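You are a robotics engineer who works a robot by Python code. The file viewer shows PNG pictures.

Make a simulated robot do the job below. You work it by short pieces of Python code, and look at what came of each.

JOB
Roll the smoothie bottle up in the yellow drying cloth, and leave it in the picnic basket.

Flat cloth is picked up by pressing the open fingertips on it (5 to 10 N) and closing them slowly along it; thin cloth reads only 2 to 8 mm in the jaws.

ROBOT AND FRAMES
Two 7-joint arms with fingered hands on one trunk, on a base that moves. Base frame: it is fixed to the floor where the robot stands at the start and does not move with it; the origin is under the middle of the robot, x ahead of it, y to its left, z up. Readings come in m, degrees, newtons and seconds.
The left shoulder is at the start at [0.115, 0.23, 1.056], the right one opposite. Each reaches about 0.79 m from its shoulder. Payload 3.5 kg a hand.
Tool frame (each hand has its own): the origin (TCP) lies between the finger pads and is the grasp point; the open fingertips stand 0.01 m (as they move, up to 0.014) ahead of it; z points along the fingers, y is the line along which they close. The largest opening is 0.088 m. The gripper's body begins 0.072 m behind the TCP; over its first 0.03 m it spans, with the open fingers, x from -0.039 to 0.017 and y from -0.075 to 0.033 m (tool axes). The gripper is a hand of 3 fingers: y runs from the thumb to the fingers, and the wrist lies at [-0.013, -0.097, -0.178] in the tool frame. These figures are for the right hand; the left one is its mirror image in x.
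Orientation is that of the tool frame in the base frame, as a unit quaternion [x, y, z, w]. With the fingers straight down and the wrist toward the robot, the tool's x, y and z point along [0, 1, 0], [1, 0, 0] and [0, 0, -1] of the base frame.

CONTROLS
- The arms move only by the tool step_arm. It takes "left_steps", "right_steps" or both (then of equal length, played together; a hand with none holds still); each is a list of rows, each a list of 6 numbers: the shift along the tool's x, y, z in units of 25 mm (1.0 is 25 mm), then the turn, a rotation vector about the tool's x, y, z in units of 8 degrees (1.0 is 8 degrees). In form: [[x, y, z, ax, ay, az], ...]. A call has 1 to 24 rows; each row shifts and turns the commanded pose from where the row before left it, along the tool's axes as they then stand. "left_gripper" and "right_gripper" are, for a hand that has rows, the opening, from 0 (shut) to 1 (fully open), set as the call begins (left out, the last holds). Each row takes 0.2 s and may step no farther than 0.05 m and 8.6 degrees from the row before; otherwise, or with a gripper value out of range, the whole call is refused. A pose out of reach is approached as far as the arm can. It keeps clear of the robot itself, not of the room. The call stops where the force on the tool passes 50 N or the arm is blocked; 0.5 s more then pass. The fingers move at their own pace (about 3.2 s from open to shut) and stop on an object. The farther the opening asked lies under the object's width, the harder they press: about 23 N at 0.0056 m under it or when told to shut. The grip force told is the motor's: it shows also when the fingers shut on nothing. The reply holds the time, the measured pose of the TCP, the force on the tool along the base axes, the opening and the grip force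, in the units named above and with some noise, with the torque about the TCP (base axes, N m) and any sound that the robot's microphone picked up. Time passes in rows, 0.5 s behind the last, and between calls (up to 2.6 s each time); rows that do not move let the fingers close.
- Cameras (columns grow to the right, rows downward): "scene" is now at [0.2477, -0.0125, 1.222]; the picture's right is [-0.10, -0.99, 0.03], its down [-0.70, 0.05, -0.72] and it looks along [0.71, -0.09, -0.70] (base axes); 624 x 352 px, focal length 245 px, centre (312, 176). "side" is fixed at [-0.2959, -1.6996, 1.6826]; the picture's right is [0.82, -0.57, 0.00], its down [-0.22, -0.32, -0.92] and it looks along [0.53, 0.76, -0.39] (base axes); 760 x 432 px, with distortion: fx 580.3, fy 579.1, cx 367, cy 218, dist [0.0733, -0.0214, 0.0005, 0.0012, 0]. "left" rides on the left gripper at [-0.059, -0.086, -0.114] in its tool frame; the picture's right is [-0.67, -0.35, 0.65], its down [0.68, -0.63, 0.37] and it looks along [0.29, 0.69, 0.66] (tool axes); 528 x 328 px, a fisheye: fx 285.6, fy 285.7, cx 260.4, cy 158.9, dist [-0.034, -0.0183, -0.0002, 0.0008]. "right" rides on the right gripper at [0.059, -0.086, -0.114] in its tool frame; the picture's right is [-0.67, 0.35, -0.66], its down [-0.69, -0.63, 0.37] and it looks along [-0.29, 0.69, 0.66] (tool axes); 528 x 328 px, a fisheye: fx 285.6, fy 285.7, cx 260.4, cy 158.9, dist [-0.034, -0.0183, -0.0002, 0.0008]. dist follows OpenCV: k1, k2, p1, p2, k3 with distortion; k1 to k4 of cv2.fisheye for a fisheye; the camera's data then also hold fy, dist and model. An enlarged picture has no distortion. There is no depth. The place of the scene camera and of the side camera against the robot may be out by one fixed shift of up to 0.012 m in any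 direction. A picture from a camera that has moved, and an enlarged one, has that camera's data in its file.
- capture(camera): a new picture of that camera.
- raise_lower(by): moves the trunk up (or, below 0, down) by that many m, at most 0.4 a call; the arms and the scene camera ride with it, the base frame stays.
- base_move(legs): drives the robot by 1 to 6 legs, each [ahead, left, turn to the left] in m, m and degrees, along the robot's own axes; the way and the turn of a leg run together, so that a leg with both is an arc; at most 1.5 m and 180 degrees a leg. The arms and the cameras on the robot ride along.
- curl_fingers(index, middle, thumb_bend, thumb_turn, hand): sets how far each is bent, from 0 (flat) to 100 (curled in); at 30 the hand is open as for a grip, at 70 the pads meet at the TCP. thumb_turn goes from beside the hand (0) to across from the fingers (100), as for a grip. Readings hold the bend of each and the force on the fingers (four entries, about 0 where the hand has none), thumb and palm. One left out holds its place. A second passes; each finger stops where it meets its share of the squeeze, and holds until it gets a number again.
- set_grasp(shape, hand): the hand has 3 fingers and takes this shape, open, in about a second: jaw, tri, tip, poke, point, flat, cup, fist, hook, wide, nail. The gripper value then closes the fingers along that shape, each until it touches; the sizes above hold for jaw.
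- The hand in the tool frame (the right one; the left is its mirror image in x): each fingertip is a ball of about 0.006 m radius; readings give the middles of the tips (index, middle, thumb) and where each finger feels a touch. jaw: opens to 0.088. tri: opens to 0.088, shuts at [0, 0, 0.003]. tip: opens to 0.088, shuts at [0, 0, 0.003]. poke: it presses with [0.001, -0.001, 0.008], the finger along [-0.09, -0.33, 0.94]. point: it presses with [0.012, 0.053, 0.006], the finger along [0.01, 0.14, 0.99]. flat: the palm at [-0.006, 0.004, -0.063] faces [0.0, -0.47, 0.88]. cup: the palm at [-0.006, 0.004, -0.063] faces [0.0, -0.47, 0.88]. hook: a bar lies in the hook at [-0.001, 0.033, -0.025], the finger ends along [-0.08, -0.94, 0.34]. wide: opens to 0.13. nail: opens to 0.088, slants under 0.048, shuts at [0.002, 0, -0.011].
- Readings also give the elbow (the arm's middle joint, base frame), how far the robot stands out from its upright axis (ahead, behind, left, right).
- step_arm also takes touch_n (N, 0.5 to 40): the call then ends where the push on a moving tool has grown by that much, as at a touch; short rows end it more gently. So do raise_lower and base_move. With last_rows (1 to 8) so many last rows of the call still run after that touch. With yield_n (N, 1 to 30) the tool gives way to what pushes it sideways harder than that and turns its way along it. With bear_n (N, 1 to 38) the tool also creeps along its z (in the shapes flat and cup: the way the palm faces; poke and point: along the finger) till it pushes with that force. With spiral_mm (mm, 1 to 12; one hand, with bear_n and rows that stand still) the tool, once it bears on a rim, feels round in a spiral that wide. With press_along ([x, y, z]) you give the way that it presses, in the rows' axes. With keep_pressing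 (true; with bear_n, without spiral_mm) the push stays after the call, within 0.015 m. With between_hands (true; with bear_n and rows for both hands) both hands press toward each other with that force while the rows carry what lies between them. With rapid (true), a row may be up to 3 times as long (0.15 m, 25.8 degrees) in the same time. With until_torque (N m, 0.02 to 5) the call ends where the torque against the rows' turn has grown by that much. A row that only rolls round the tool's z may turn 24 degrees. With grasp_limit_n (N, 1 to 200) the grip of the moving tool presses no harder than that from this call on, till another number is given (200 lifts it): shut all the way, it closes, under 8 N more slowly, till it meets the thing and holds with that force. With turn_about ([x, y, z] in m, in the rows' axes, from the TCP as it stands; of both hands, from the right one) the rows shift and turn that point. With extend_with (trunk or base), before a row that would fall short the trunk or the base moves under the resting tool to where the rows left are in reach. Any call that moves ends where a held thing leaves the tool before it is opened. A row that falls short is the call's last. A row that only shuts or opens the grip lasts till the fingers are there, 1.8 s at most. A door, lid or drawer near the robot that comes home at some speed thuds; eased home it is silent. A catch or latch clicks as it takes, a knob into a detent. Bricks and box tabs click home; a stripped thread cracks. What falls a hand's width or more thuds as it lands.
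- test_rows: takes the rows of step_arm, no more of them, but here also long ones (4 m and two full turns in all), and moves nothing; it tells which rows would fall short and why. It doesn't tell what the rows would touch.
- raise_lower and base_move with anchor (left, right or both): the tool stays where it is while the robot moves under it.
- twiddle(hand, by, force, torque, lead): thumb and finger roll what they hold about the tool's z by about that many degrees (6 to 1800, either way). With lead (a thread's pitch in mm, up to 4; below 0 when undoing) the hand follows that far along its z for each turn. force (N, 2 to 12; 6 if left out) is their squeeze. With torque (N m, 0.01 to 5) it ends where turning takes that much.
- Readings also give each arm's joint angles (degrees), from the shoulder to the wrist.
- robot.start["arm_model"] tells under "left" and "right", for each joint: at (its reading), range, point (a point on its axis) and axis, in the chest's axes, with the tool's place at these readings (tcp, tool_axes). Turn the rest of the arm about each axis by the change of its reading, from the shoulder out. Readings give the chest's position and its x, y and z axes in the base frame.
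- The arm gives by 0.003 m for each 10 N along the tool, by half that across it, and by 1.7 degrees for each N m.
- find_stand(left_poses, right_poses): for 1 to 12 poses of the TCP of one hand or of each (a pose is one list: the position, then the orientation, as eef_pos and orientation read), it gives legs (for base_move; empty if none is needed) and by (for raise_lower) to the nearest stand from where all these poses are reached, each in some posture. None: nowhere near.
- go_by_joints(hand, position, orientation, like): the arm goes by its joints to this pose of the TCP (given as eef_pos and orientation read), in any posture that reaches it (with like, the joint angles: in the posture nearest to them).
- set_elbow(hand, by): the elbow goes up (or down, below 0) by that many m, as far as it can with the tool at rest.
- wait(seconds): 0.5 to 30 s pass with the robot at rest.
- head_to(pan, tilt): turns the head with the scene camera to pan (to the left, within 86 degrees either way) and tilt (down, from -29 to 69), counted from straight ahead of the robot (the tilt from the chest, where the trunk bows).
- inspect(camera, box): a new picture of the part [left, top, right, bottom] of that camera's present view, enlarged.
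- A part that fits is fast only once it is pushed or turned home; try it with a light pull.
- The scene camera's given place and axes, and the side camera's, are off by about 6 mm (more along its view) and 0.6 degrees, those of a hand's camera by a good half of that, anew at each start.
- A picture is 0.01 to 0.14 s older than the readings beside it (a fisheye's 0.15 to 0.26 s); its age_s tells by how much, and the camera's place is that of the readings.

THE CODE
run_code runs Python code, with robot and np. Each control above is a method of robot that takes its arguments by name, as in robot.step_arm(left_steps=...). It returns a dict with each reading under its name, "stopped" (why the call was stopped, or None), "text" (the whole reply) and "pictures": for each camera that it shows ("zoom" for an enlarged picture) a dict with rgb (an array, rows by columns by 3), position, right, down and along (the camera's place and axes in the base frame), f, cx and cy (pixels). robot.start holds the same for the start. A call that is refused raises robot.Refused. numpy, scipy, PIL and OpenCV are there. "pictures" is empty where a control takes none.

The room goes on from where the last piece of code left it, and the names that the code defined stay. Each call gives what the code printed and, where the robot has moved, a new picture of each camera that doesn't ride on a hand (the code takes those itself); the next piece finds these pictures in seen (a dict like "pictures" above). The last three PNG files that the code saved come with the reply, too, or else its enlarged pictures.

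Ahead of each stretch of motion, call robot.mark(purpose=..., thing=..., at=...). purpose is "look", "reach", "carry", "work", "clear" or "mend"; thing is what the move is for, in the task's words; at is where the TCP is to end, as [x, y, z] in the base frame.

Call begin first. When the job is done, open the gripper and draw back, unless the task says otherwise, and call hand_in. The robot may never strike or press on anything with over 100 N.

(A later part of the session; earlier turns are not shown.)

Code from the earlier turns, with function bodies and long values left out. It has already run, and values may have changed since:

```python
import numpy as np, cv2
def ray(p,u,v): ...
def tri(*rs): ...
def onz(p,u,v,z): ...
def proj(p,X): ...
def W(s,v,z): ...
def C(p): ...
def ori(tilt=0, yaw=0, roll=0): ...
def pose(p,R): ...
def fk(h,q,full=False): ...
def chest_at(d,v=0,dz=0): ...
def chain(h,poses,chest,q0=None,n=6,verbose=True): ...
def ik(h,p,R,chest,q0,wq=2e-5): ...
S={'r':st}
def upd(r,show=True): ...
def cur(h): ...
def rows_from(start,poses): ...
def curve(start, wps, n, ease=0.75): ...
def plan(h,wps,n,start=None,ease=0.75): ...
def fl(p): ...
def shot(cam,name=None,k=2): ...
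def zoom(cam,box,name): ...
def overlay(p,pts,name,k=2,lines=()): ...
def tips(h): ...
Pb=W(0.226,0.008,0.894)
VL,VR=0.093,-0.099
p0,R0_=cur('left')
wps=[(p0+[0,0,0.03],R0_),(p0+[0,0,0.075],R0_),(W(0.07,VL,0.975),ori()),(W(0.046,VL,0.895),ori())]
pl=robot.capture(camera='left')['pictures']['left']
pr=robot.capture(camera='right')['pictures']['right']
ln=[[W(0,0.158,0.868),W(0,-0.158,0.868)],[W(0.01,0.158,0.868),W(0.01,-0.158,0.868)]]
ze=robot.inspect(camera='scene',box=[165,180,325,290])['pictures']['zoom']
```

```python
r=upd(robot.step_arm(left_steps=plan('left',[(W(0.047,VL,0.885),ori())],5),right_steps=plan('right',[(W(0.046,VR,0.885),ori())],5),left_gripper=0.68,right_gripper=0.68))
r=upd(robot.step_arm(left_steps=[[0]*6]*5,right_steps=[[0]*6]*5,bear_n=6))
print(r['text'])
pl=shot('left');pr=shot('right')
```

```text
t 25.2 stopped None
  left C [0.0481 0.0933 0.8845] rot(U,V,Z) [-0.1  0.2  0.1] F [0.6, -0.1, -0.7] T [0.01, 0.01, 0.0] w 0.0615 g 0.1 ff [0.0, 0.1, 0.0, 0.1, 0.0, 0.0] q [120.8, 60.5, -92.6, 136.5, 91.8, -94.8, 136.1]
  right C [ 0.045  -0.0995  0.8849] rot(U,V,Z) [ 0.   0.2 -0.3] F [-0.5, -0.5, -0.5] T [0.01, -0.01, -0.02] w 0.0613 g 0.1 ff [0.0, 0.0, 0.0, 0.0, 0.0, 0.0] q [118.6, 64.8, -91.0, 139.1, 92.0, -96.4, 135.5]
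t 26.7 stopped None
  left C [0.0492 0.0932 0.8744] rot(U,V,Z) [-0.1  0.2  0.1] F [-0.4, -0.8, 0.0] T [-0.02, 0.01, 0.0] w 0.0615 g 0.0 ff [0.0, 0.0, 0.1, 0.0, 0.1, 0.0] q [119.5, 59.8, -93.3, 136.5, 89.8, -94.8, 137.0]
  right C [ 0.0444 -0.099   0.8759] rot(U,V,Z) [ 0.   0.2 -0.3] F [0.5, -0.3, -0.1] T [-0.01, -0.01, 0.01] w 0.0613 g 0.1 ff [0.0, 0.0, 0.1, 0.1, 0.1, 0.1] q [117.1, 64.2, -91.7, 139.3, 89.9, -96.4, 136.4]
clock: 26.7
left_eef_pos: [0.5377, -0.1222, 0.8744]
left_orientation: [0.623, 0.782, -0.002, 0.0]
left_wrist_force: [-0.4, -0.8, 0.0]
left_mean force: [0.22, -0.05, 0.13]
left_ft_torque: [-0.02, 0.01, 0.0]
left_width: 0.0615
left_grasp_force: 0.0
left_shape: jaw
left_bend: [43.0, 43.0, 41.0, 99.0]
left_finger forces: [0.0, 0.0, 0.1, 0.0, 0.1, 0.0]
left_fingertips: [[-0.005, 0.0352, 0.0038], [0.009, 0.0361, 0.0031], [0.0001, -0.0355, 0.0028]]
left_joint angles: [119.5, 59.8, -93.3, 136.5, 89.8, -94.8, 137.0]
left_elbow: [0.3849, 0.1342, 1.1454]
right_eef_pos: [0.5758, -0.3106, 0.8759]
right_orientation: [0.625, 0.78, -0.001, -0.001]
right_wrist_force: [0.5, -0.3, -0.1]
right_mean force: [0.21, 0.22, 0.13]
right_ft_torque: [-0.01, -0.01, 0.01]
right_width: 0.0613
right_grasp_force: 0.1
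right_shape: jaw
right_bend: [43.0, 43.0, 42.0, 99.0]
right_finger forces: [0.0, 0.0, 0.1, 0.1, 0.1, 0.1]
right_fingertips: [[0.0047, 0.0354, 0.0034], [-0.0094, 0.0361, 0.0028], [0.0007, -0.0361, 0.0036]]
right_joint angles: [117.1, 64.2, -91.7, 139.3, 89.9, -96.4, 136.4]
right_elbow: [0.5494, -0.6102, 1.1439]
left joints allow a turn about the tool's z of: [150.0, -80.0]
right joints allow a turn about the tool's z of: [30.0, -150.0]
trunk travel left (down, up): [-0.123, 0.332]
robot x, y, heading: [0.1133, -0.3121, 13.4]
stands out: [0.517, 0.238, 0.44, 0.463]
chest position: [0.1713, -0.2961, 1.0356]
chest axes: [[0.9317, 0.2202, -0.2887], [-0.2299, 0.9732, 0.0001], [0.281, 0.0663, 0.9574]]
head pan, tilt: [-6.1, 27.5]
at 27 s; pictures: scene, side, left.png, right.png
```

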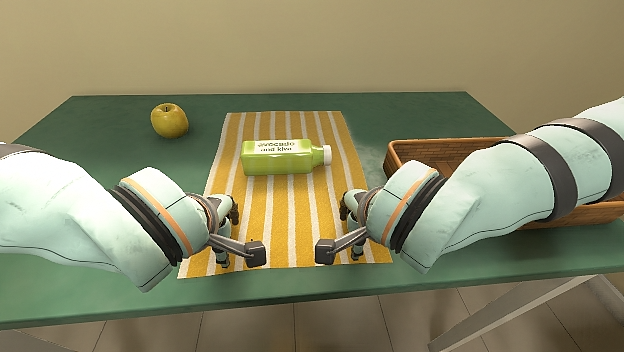

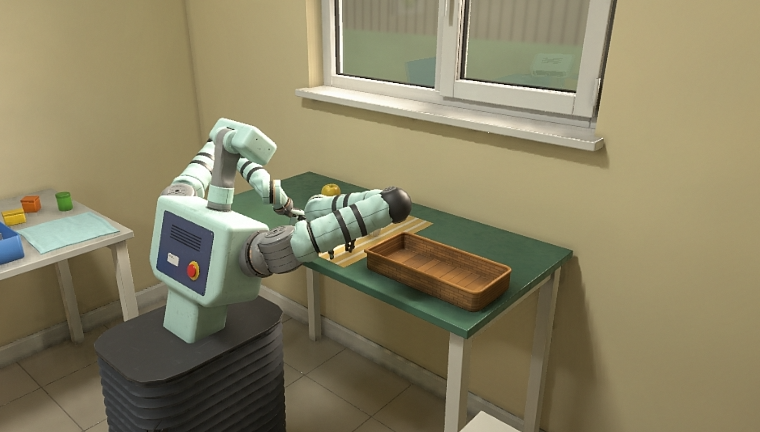

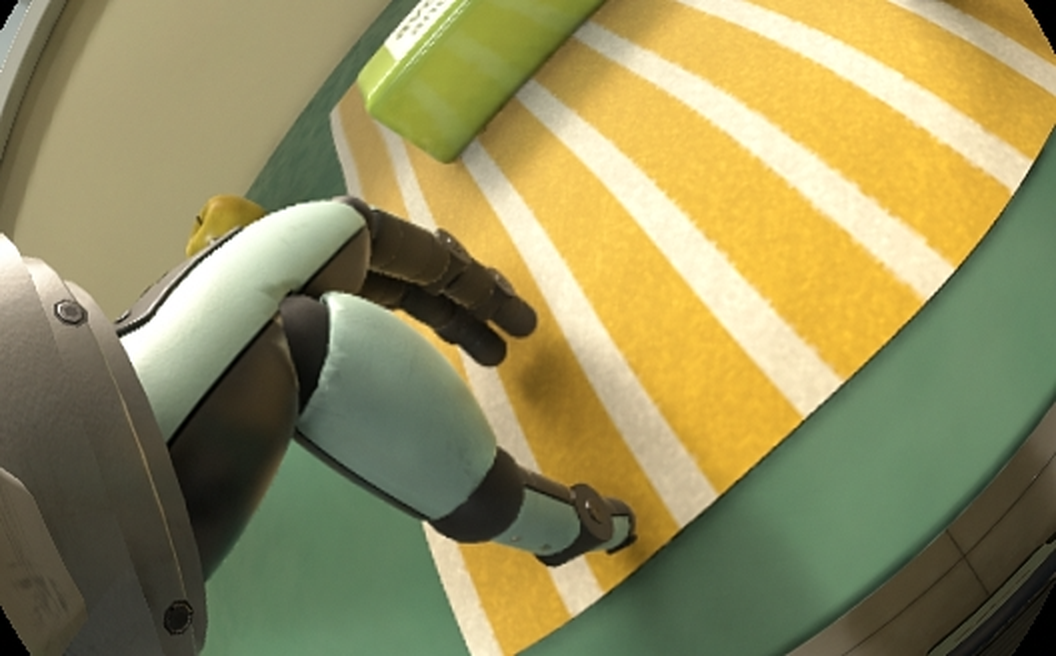

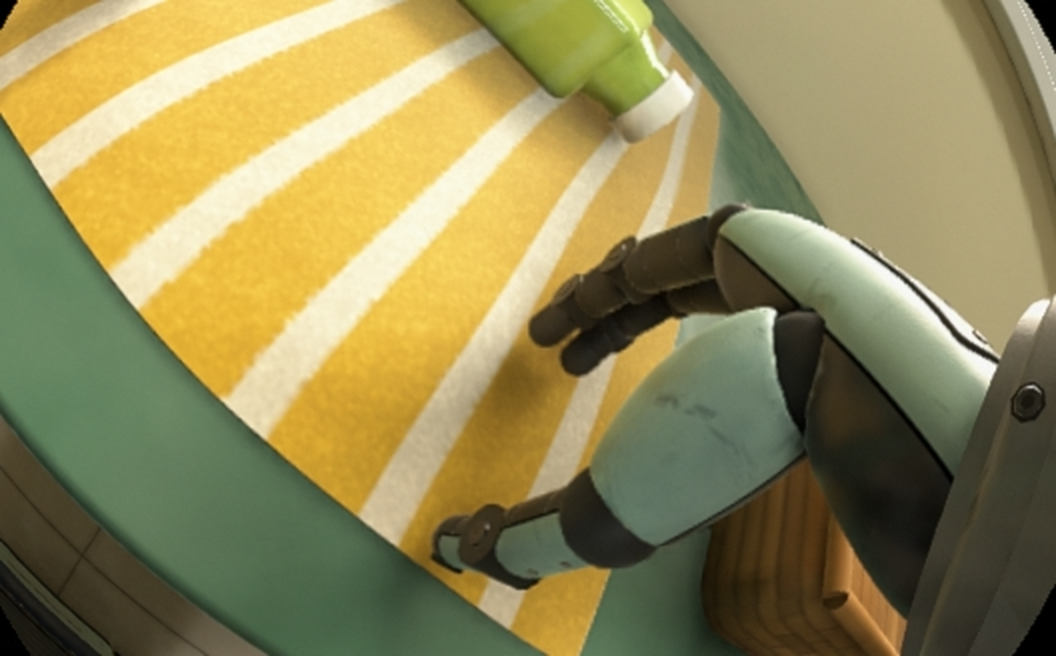

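```python
r=upd(robot.step_arm(left_steps=[[0]*6]*9,right_steps=[[0]*6]*9,bear_n=6))
for h in ('left','right'): print(r.get(h+'_touch'),r[h+'_fingertips'])
pl=shot('left');pr=shot('right')
```

```text
t 29.0 stopped None
  left C [0.0473 0.0917 0.8708] rot(U,V,Z) [-0.1 -0.4 -0. ] F [1.3, 0.7, 6.3] T [0.06, -0.02, 0.0] w 0.0619 g 0.1 ff [0.0, 0.0, 0.1, 0.0, 0.1, 0.0] q [118.7, 59.1, -93.7, 136.4, 88.4, -95.1, 137.7]
  right C [ 0.0464 -0.099   0.8693] rot(U,V,Z) [ 0.1 -0.2 -0.3] F [0.5, 0.4, 4.2] T [-0.01, -0.19, 0.0] w 0.0585 g 0.0 ff [0.1, 0.0, 0.0, 0.0, 0.0, 0.0] q [116.2, 63.7, -92.1, 139.2, 88.3, -96.5, 137.0]
None [[-0.0054, 0.0356, 0.0032], [0.009, 0.0361, 0.0031], [-0.0003, -0.0369, 0.0033]]
None [[0.0053, 0.0355, 0.0043], [-0.0094, 0.0361, 0.0028], [0.0002, -0.0359, 0.002]]
at 29 s; pictures: scene, side, left.png, right.png
```

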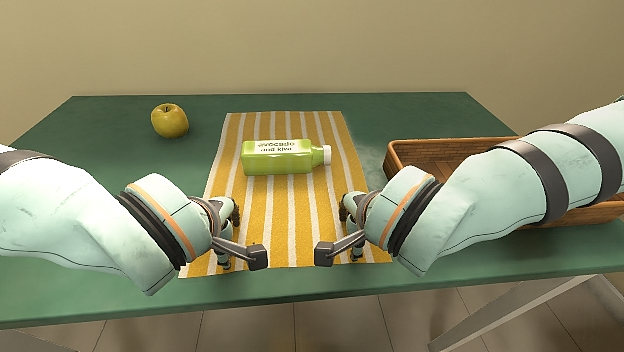

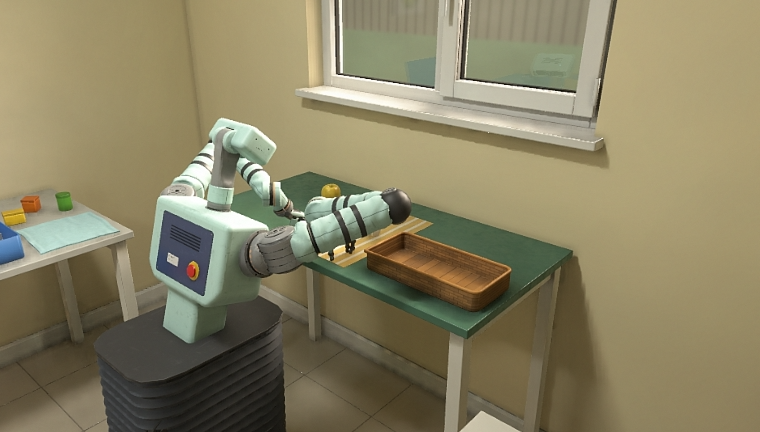

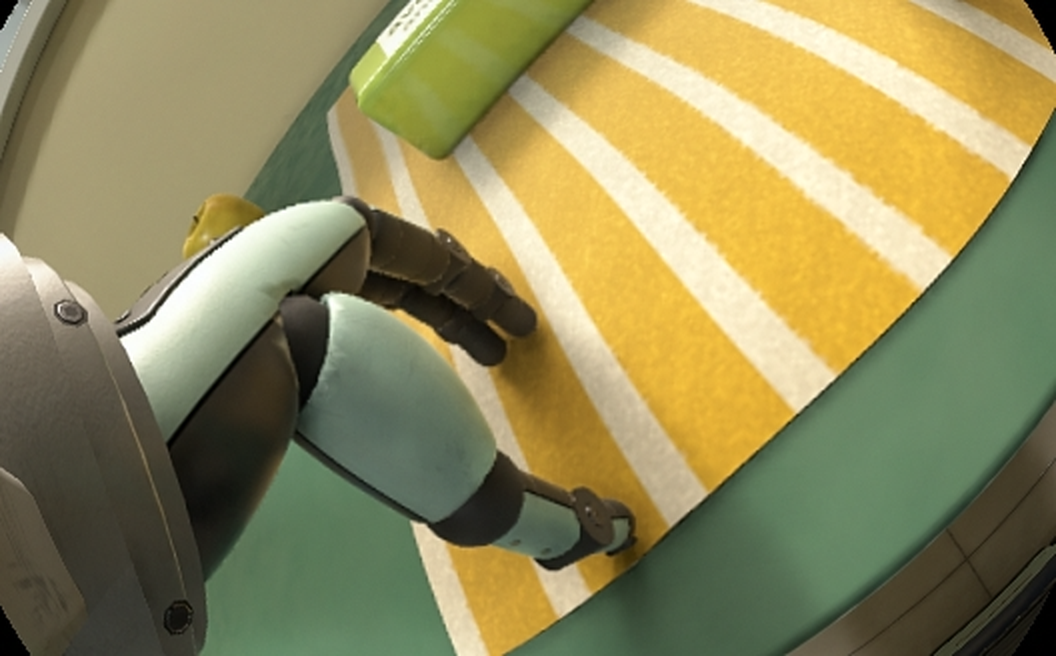

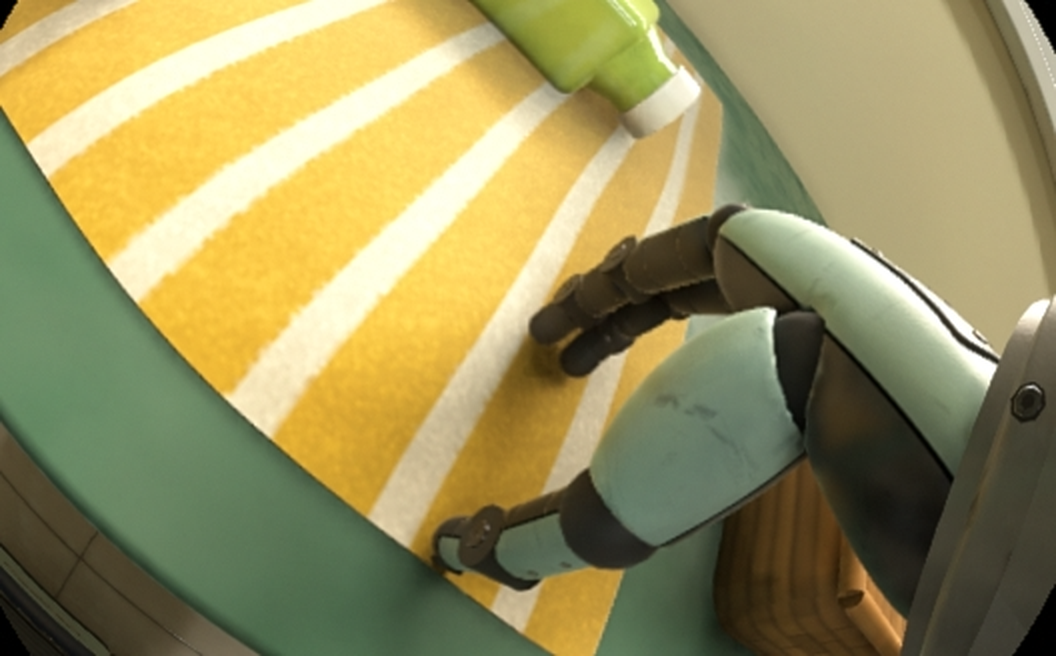

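```python
rows=[[0,0.09,0,0,0,0]]*11+[[0]*6]*3
r=upd(robot.step_arm(left_steps=rows,right_steps=rows,left_gripper=0,right_gripper=0,bear_n=7))
for h in ('left','right'): print(r.get(h+'_touch'),r[h+'_fingertips'])
pl=shot('left');pr=shot('right');ze=zoom('scene',[160,130,410,290],'e.png')
```

```text
t 32.3 stopped None
  left C [0.0723 0.0936 0.8709] rot(U,V,Z) [-0.2 -0.1  0.1] F [-0.2, -0.2, 6.5] T [-0.03, 0.07, 0.01] w 0.0 g 22.7 ff [0.0, 0.0, 0.1, 0.0, 0.0, 0.0] q [117.1, 59.4, -92.8, 131.6, 87.6, -92.5, 131.9]
  right C [ 0.0691 -0.1002  0.8707] rot(U,V,Z) [ 0.   0.  -0.2] F [-0.9, 1.1, 5.2] T [-0.01, 0.05, -0.02] w 0.0 g 22.9 ff [0.0, 0.0, 0.1, 0.0, 0.2, 0.0] q [114.7, 63.7, -91.2, 134.4, 87.5, -93.9, 131.2]
None [[-0.0053, 0.0, 0.0029], [0.0095, -0.0024, 0.0019], [0.0009, -0.0121, 0.003]]
None [[0.0054, 0.0002, 0.0028], [-0.0096, -0.0004, 0.0037], [0.0, -0.0093, 0.0023]]
at 33 s; pictures: scene, side, left.png, right.png, e.png
```

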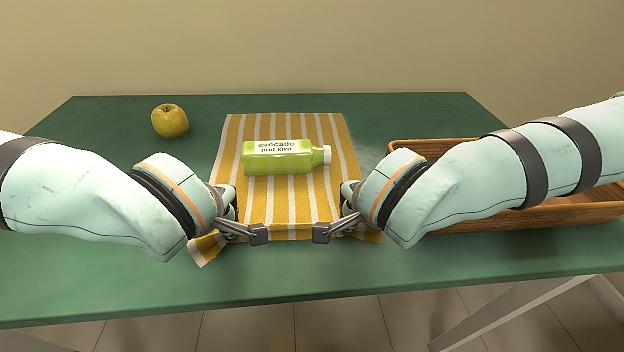

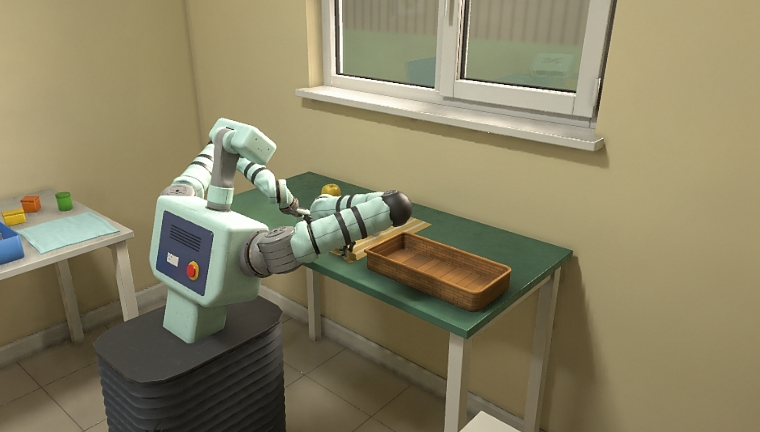

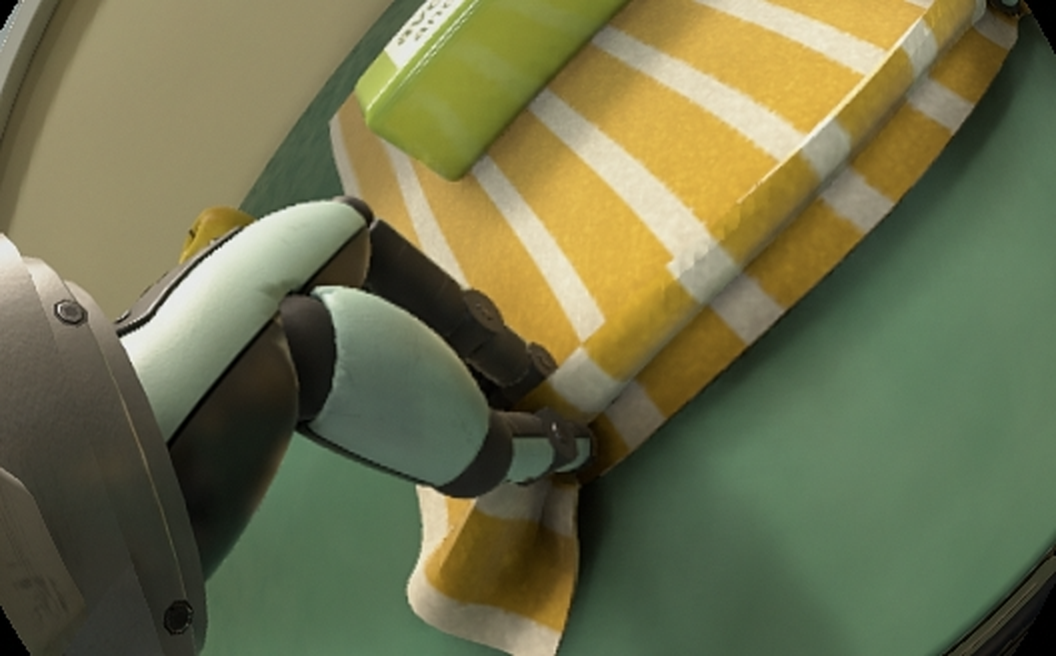

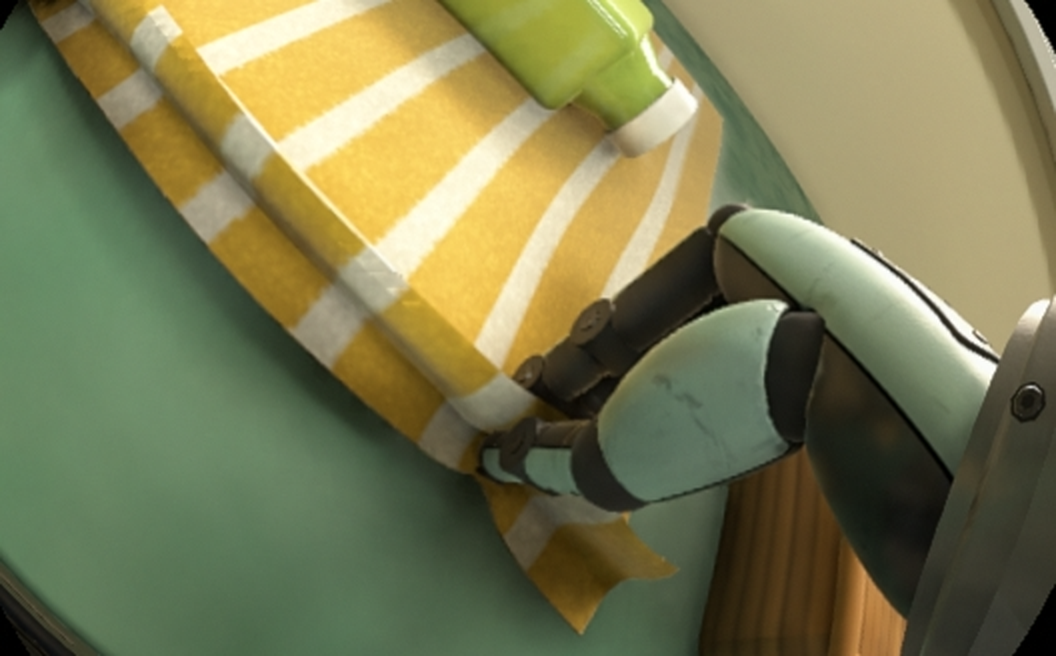

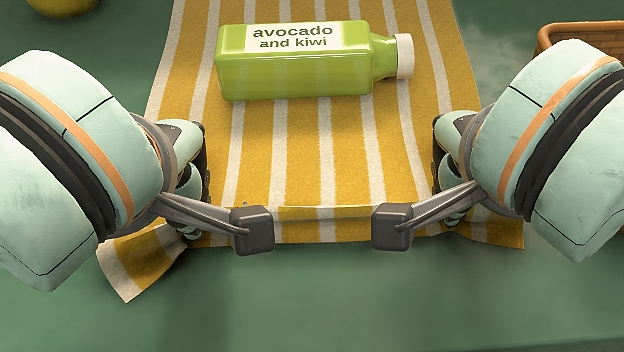

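```python
def both(wl,n,ease=0.75,**kw):
    # wl: list of (s,z,tilt)
    L=plan('left',[(W(s,VL,z),ori(t)) for s,z,t in wl],n,ease=ease);R=plan('right',[(W(s,VR,z),ori(t)) for s,z,t in wl],n,ease=ease)
    return dict(left_steps=L,right_steps=R,**kw)
for tl in (15,22,30):
    print(tl,robot.test_rows(**both([(0.08,0.92,0),(0.15,0.975,10),(0.25,0.975,tl*0.8),(0.285,0.915,tl)],16))['text'][:400])
robot.mark(purpose='work',thing='yellow drying cloth, folded over the smoothie bottle',at=fl(W(0.283,VL,0.915)))
r=upd(robot.step_arm(**both([(0.076,0.925,1),(0.135,0.96,8)],9)))
pl=shot('left');pr=shot('right');ze=zoom('side',[290,160,450,280],'e.png')
```

```text
15 every row is in reach
left fingertips at the last pose, as now bent (base frame): [[0.768, -0.076, 0.91], [0.762, -0.063, 0.911], [0.756, -0.074, 0.912]]
right fingertips at the last pose, as now bent (base frame): [[0.81, -0.251, 0.91], [0.811, -0.265, 0.909], [0.8, -0.259, 0.912]]
22 every row is in reach
left fingertips at the last pose, as now bent (base frame): [[0.767, -0.076, 0.91], [0.762, -0.063, 0.912], [0.756, -0.074, 0.914]]
right fingertips at the last pose, as now bent (base frame): [[0.809, -0.252, 0.91], [0.811, -0.266, 0.909], [0.8, -0.259, 0.914]]
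30 left hand would fall short: row 15, 16 (row 15: the arm is stretched; short by 0.005 m and 0.0 degrees; the last pose is in reach with the trunk moved by -0.05 m; with extend_with the robot looks for a place from which the rows are in reach)
left fingertips at the last pose, as now bent (base frame): [[0.767, -0.076, 0.91], [0.762, -0.063, 0.912], [0.756, -0.074, 0.915]]
right fingertips at the la
t 35.6 stopped None
  left C [0.1339 0.0912 0.9584] rot(U,V,Z) [0.2 8.1 0. ] F [0.7, 0.2, -0.1] T [-0.01, -0.01, -0.01] w 0.0 g 22.8 ff [0.0, 0.0, 0.0, 0.0, 0.0, 0.1] q [123.8, 59.3, -86.4, 109.5, 111.1, -92.3, 106.1]
  right C [ 0.1338 -0.0993  0.9588] rot(U,V,Z) [ 0.3  7.9 -0.2] F [0.7, 0.6, -0.2] T [0.01, -0.01, 0.01] w 0.0 g 23.5 ff [0.0, 0.0, 0.1, 0.0, 0.1, 0.0] q [121.6, 63.5, -84.6, 111.7, 110.8, -93.0, 105.3]
at 37 s; pictures: scene, side, left.png, right.png, e.png
```

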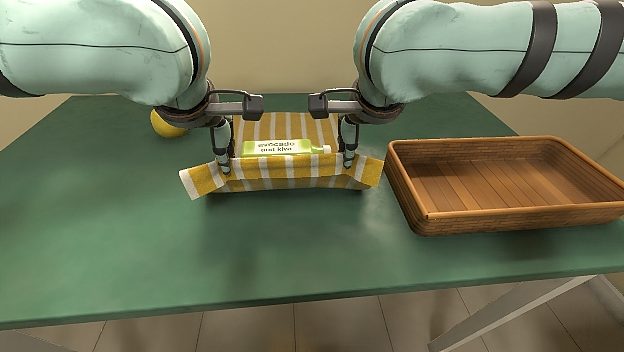

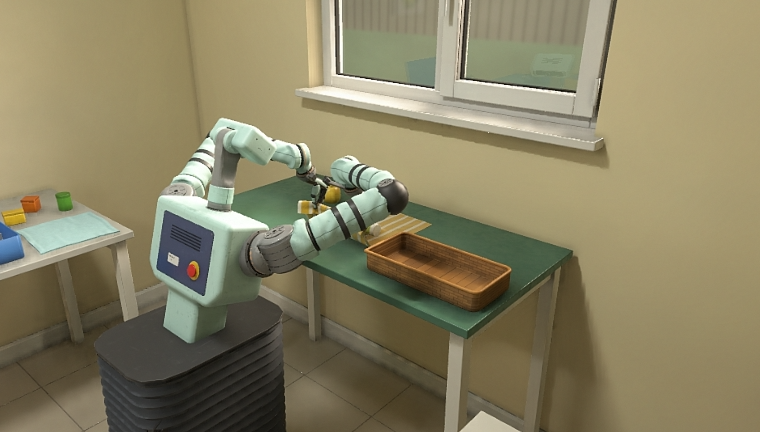

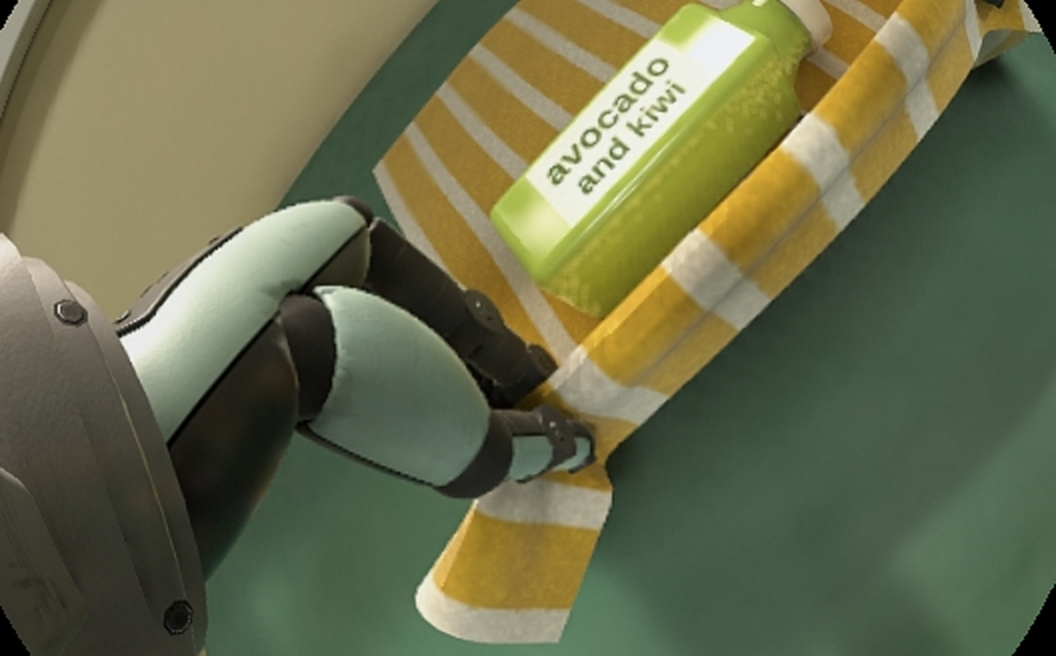

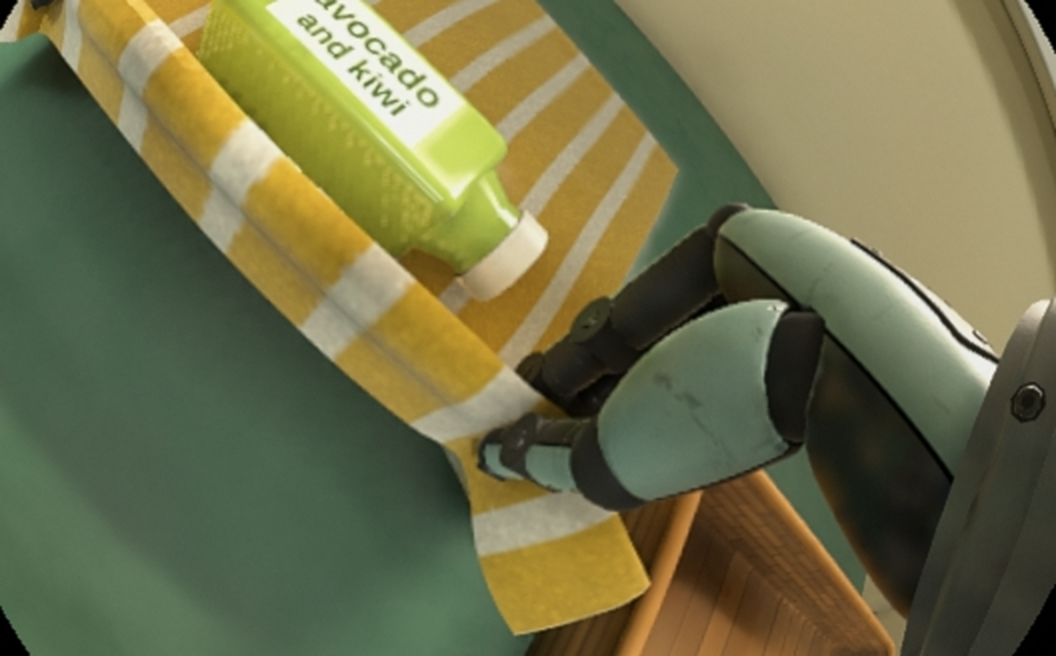

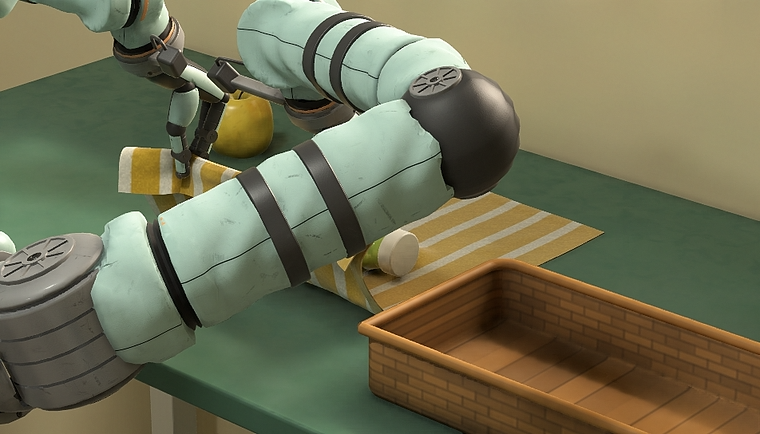

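```python
r=upd(robot.base_move(legs=[[0.11,0,0]]))
print(C(list(r['robot x, y, heading'][:2])+[0]),r['robot x, y, heading'])
for tl in (42,50,58):
    print(tl,robot.test_rows(**both([(0.275,0.945,tl*0.7),(0.283,0.905,tl)],10))['text'][:300])
pl=shot('left');pr=shot('right');ze=zoom('side',[290,160,450,280],'e.png')
```

```text
t 41.5 stopped None
  left C [0.2462 0.0934 0.9576] rot(U,V,Z) [0.2 7.9 0.2] F [0.2, -0.1, 0.1] T [-0.02, 0.01, 0.0] w 0.0 g 23.3 ff [0.0, 0.1, 0.1, 0.0, 0.1, 0.0] q [123.8, 59.4, -86.4, 109.6, 111.0, -92.3, 106.3]
  right C [ 0.2463 -0.097   0.9585] rot(U,V,Z) [0.2 7.8 0. ] F [0.6, 0.7, 0.2] T [0.03, -0.03, 0.0] w 0.0 g 23.1 ff [0.1, 0.0, 0.0, 0.1, 0.0, 0.0] q [121.6, 63.5, -84.6, 111.7, 110.6, -93.0, 105.4]
[-0.2959  0.006   0.    ] [0.2207, -0.284, 13.6]
42 every row is in reach
left fingertips at the last pose, as now bent (base frame): [[0.764, -0.076, 0.903], [0.76, -0.062, 0.906], [0.755, -0.073, 0.91]]
right fingertips at the last pose, as now bent (base frame): [[0.807, -0.253, 0.901], [0.809, -0.267, 0.901], [0.801, -0.259, 0.908]]
50 every row is in reach
left fingertips at the last pose, as now bent (base frame): [[0.764, -0.076, 0.903], [0.76, -0.062, 0.906], [0.756, -0.072, 0.912]]
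right fingertips at the last pose, as now bent (base frame): [[0.807, -0.253, 0.901], [0.808, -0.267, 0.901], [0.802, -0.259, 0.909]]
58 every row is in reach
left fingertips at the last pose, as now bent (base frame): [[0.764, -0.076, 0.904], [0.76, -0.062, 0.907], [0.757, -0.072, 0.913]]
right fingertips at the last pose, as now bent (base frame): [[0.806, -0.253, 0.902], [0.808, -0.267, 0.902], [0.802, -0.259, 0.91]]
at 43 s; pictures: scene, side, left.png, right.png, e.png
```

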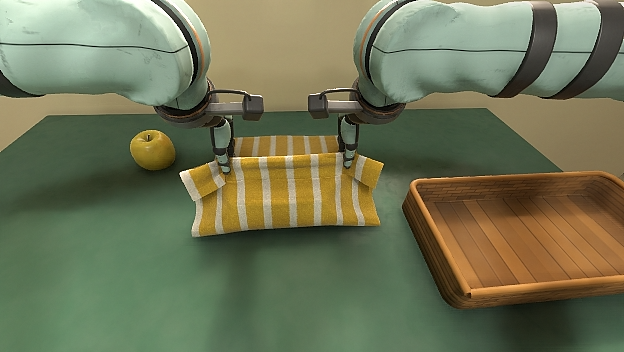

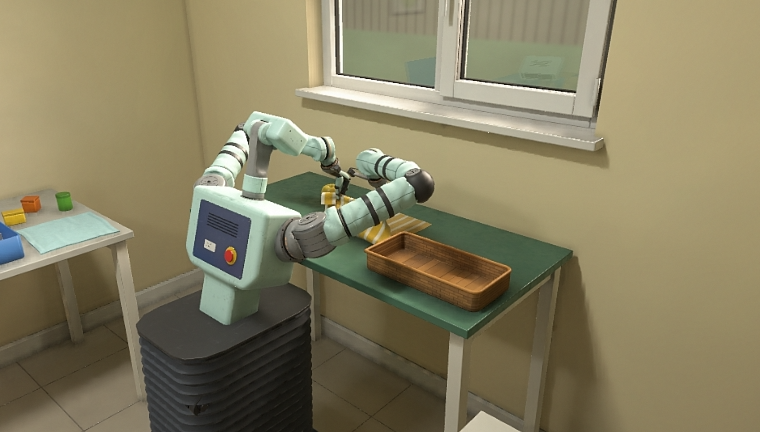

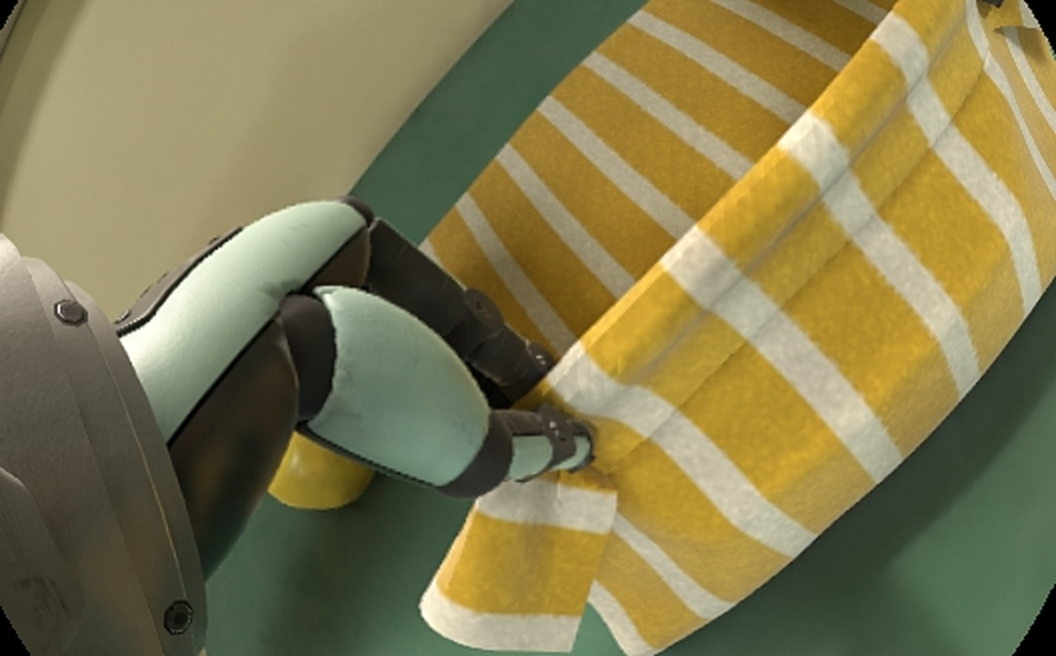

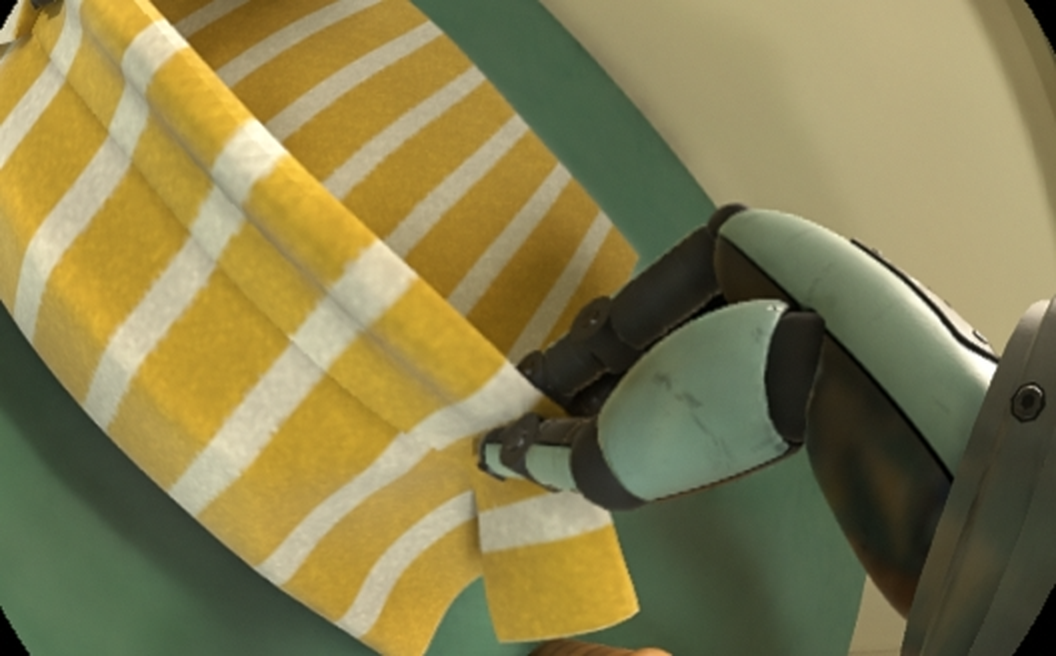

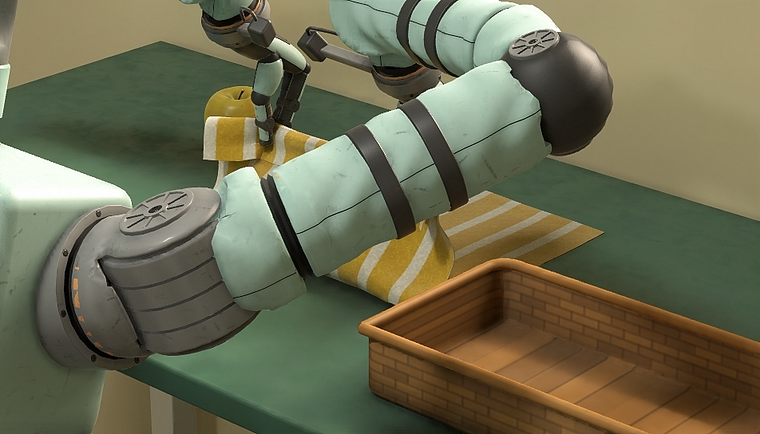

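```python
VL,VR=0.094,-0.098
r=upd(robot.step_arm(**both([(0.278,0.945,38),(0.283,0.900,55)],11)))
pl=shot('left');pr=shot('right');ze=zoom('side',[300,170,450,270],'e.png')
```

```text
t 48.9 stopped None
  left C [0.2823 0.0936 0.9006] rot(U,V,Z) [ 0.1 54.7 -0. ] F [0.1, -0.8, 2.0] T [-0.02, 0.02, 0.0] w 0.0 g 23.1 ff [0.0, 0.0, 0.0, 0.1, 0.1, 0.0] q [112.1, 31.9, -85.5, 46.0, 160.3, -128.8, 83.9]
  right C [ 0.2857 -0.0985  0.8984] rot(U,V,Z) [ 0.2 54.8 -0. ] F [0.5, 0.5, 0.0] T [0.0, 0.0, 0.0] w 0.0 g 23.3 ff [0.0, 0.0, 0.0, 0.0, 0.0, 0.1] q [111.7, 36.5, -87.0, 49.8, 160.2, -126.8, 82.7]
at 49 s; pictures: scene, side, left.png, right.png, e.png
```

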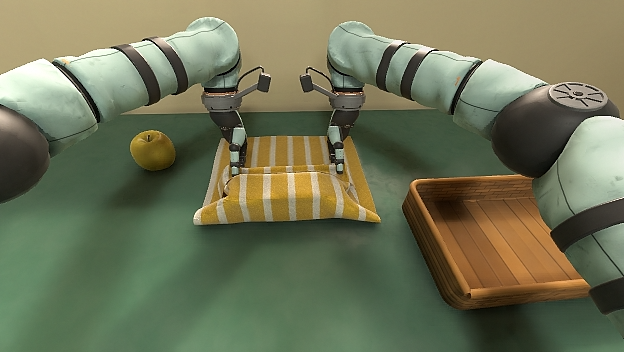

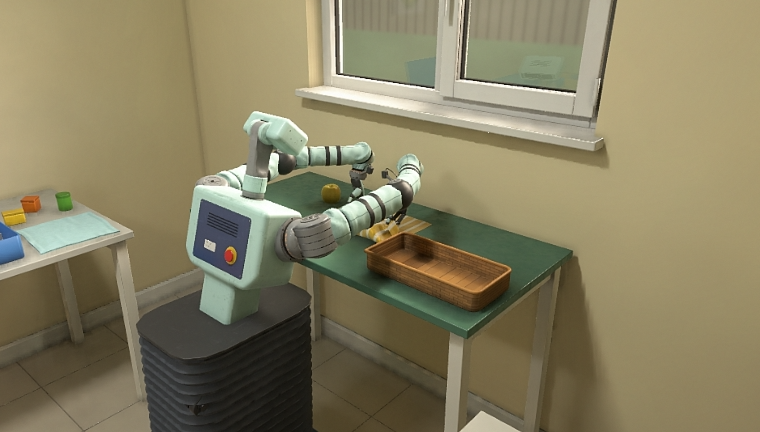

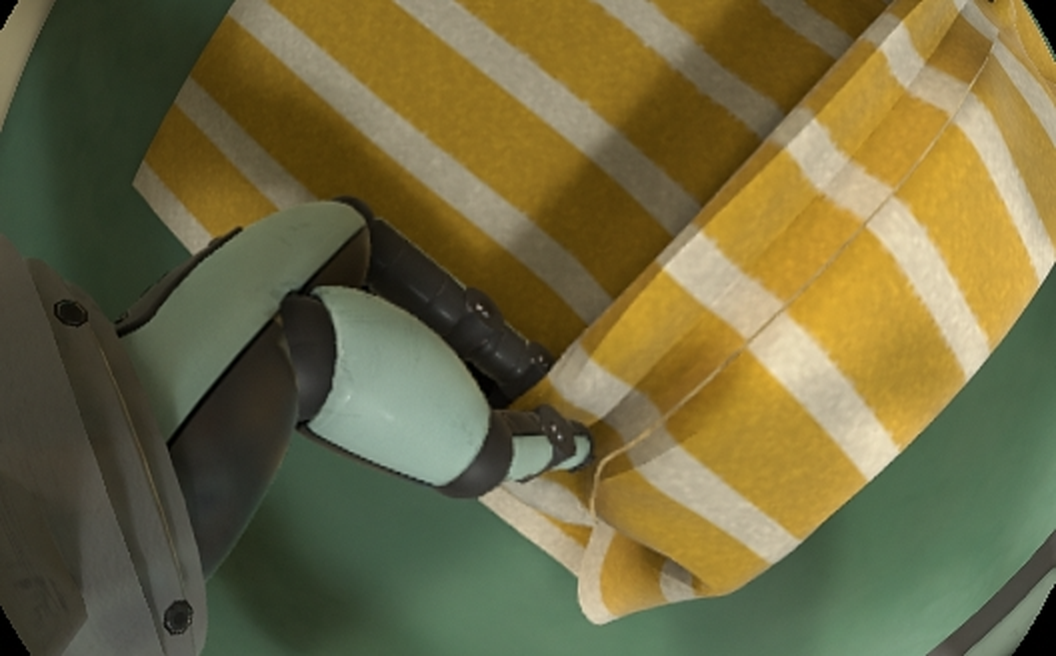

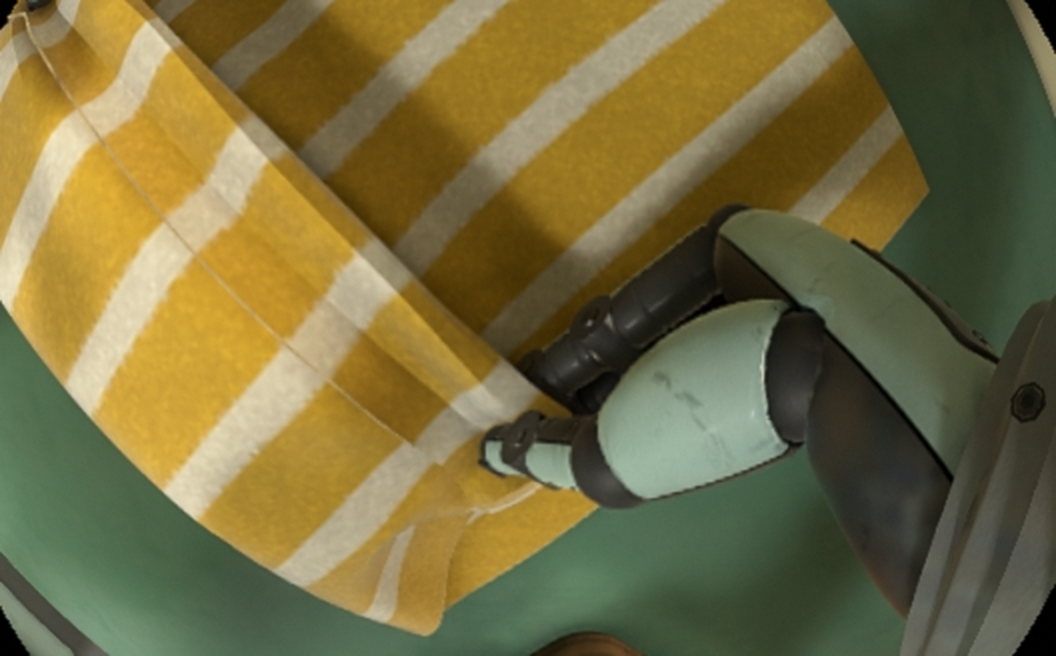

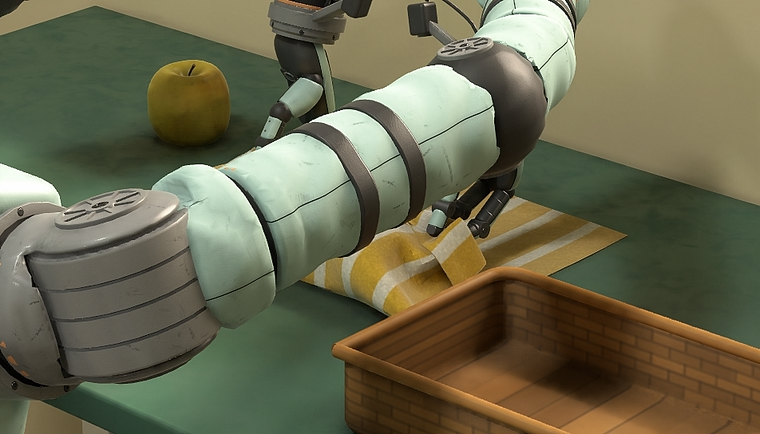

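```python
robot.mark(purpose='clear',thing='yellow drying cloth',at=fl(W(0.33,VL,0.905)))
r=upd(robot.step_arm(left_steps=[[0]*6],right_steps=[[0]*6],left_gripper=0.42,right_gripper=0.42))
pl=shot('left');pr=shot('right');ze=zoom('side',[330,185,440,260],'e.png')
```

```text
t 50.9 stopped None
  left C [0.2827 0.0943 0.9007] rot(U,V,Z) [-0.  54.8  0. ] F [-0.4, 1.1, 0.6] T [0.0, 0.01, 0.0] w 0.0364 g 0.0 ff [0.0, 0.1, 0.0, 0.0, 0.0, 0.0] q [112.0, 32.3, -85.5, 46.6, 160.2, -128.6, 84.0]
  right C [ 0.2865 -0.0981  0.8985] rot(U,V,Z) [ 0.2 54.8 -0. ] F [0.3, -0.3, -0.4] T [0.01, 0.0, 0.0] w 0.0376 g 0.0 ff [0.0, 0.0, 0.0, 0.0, 0.1, 0.0] q [111.7, 36.6, -87.0, 50.0, 160.1, -126.7, 82.7]
at 51 s; pictures: scene, side, left.png, right.png, e.png
```

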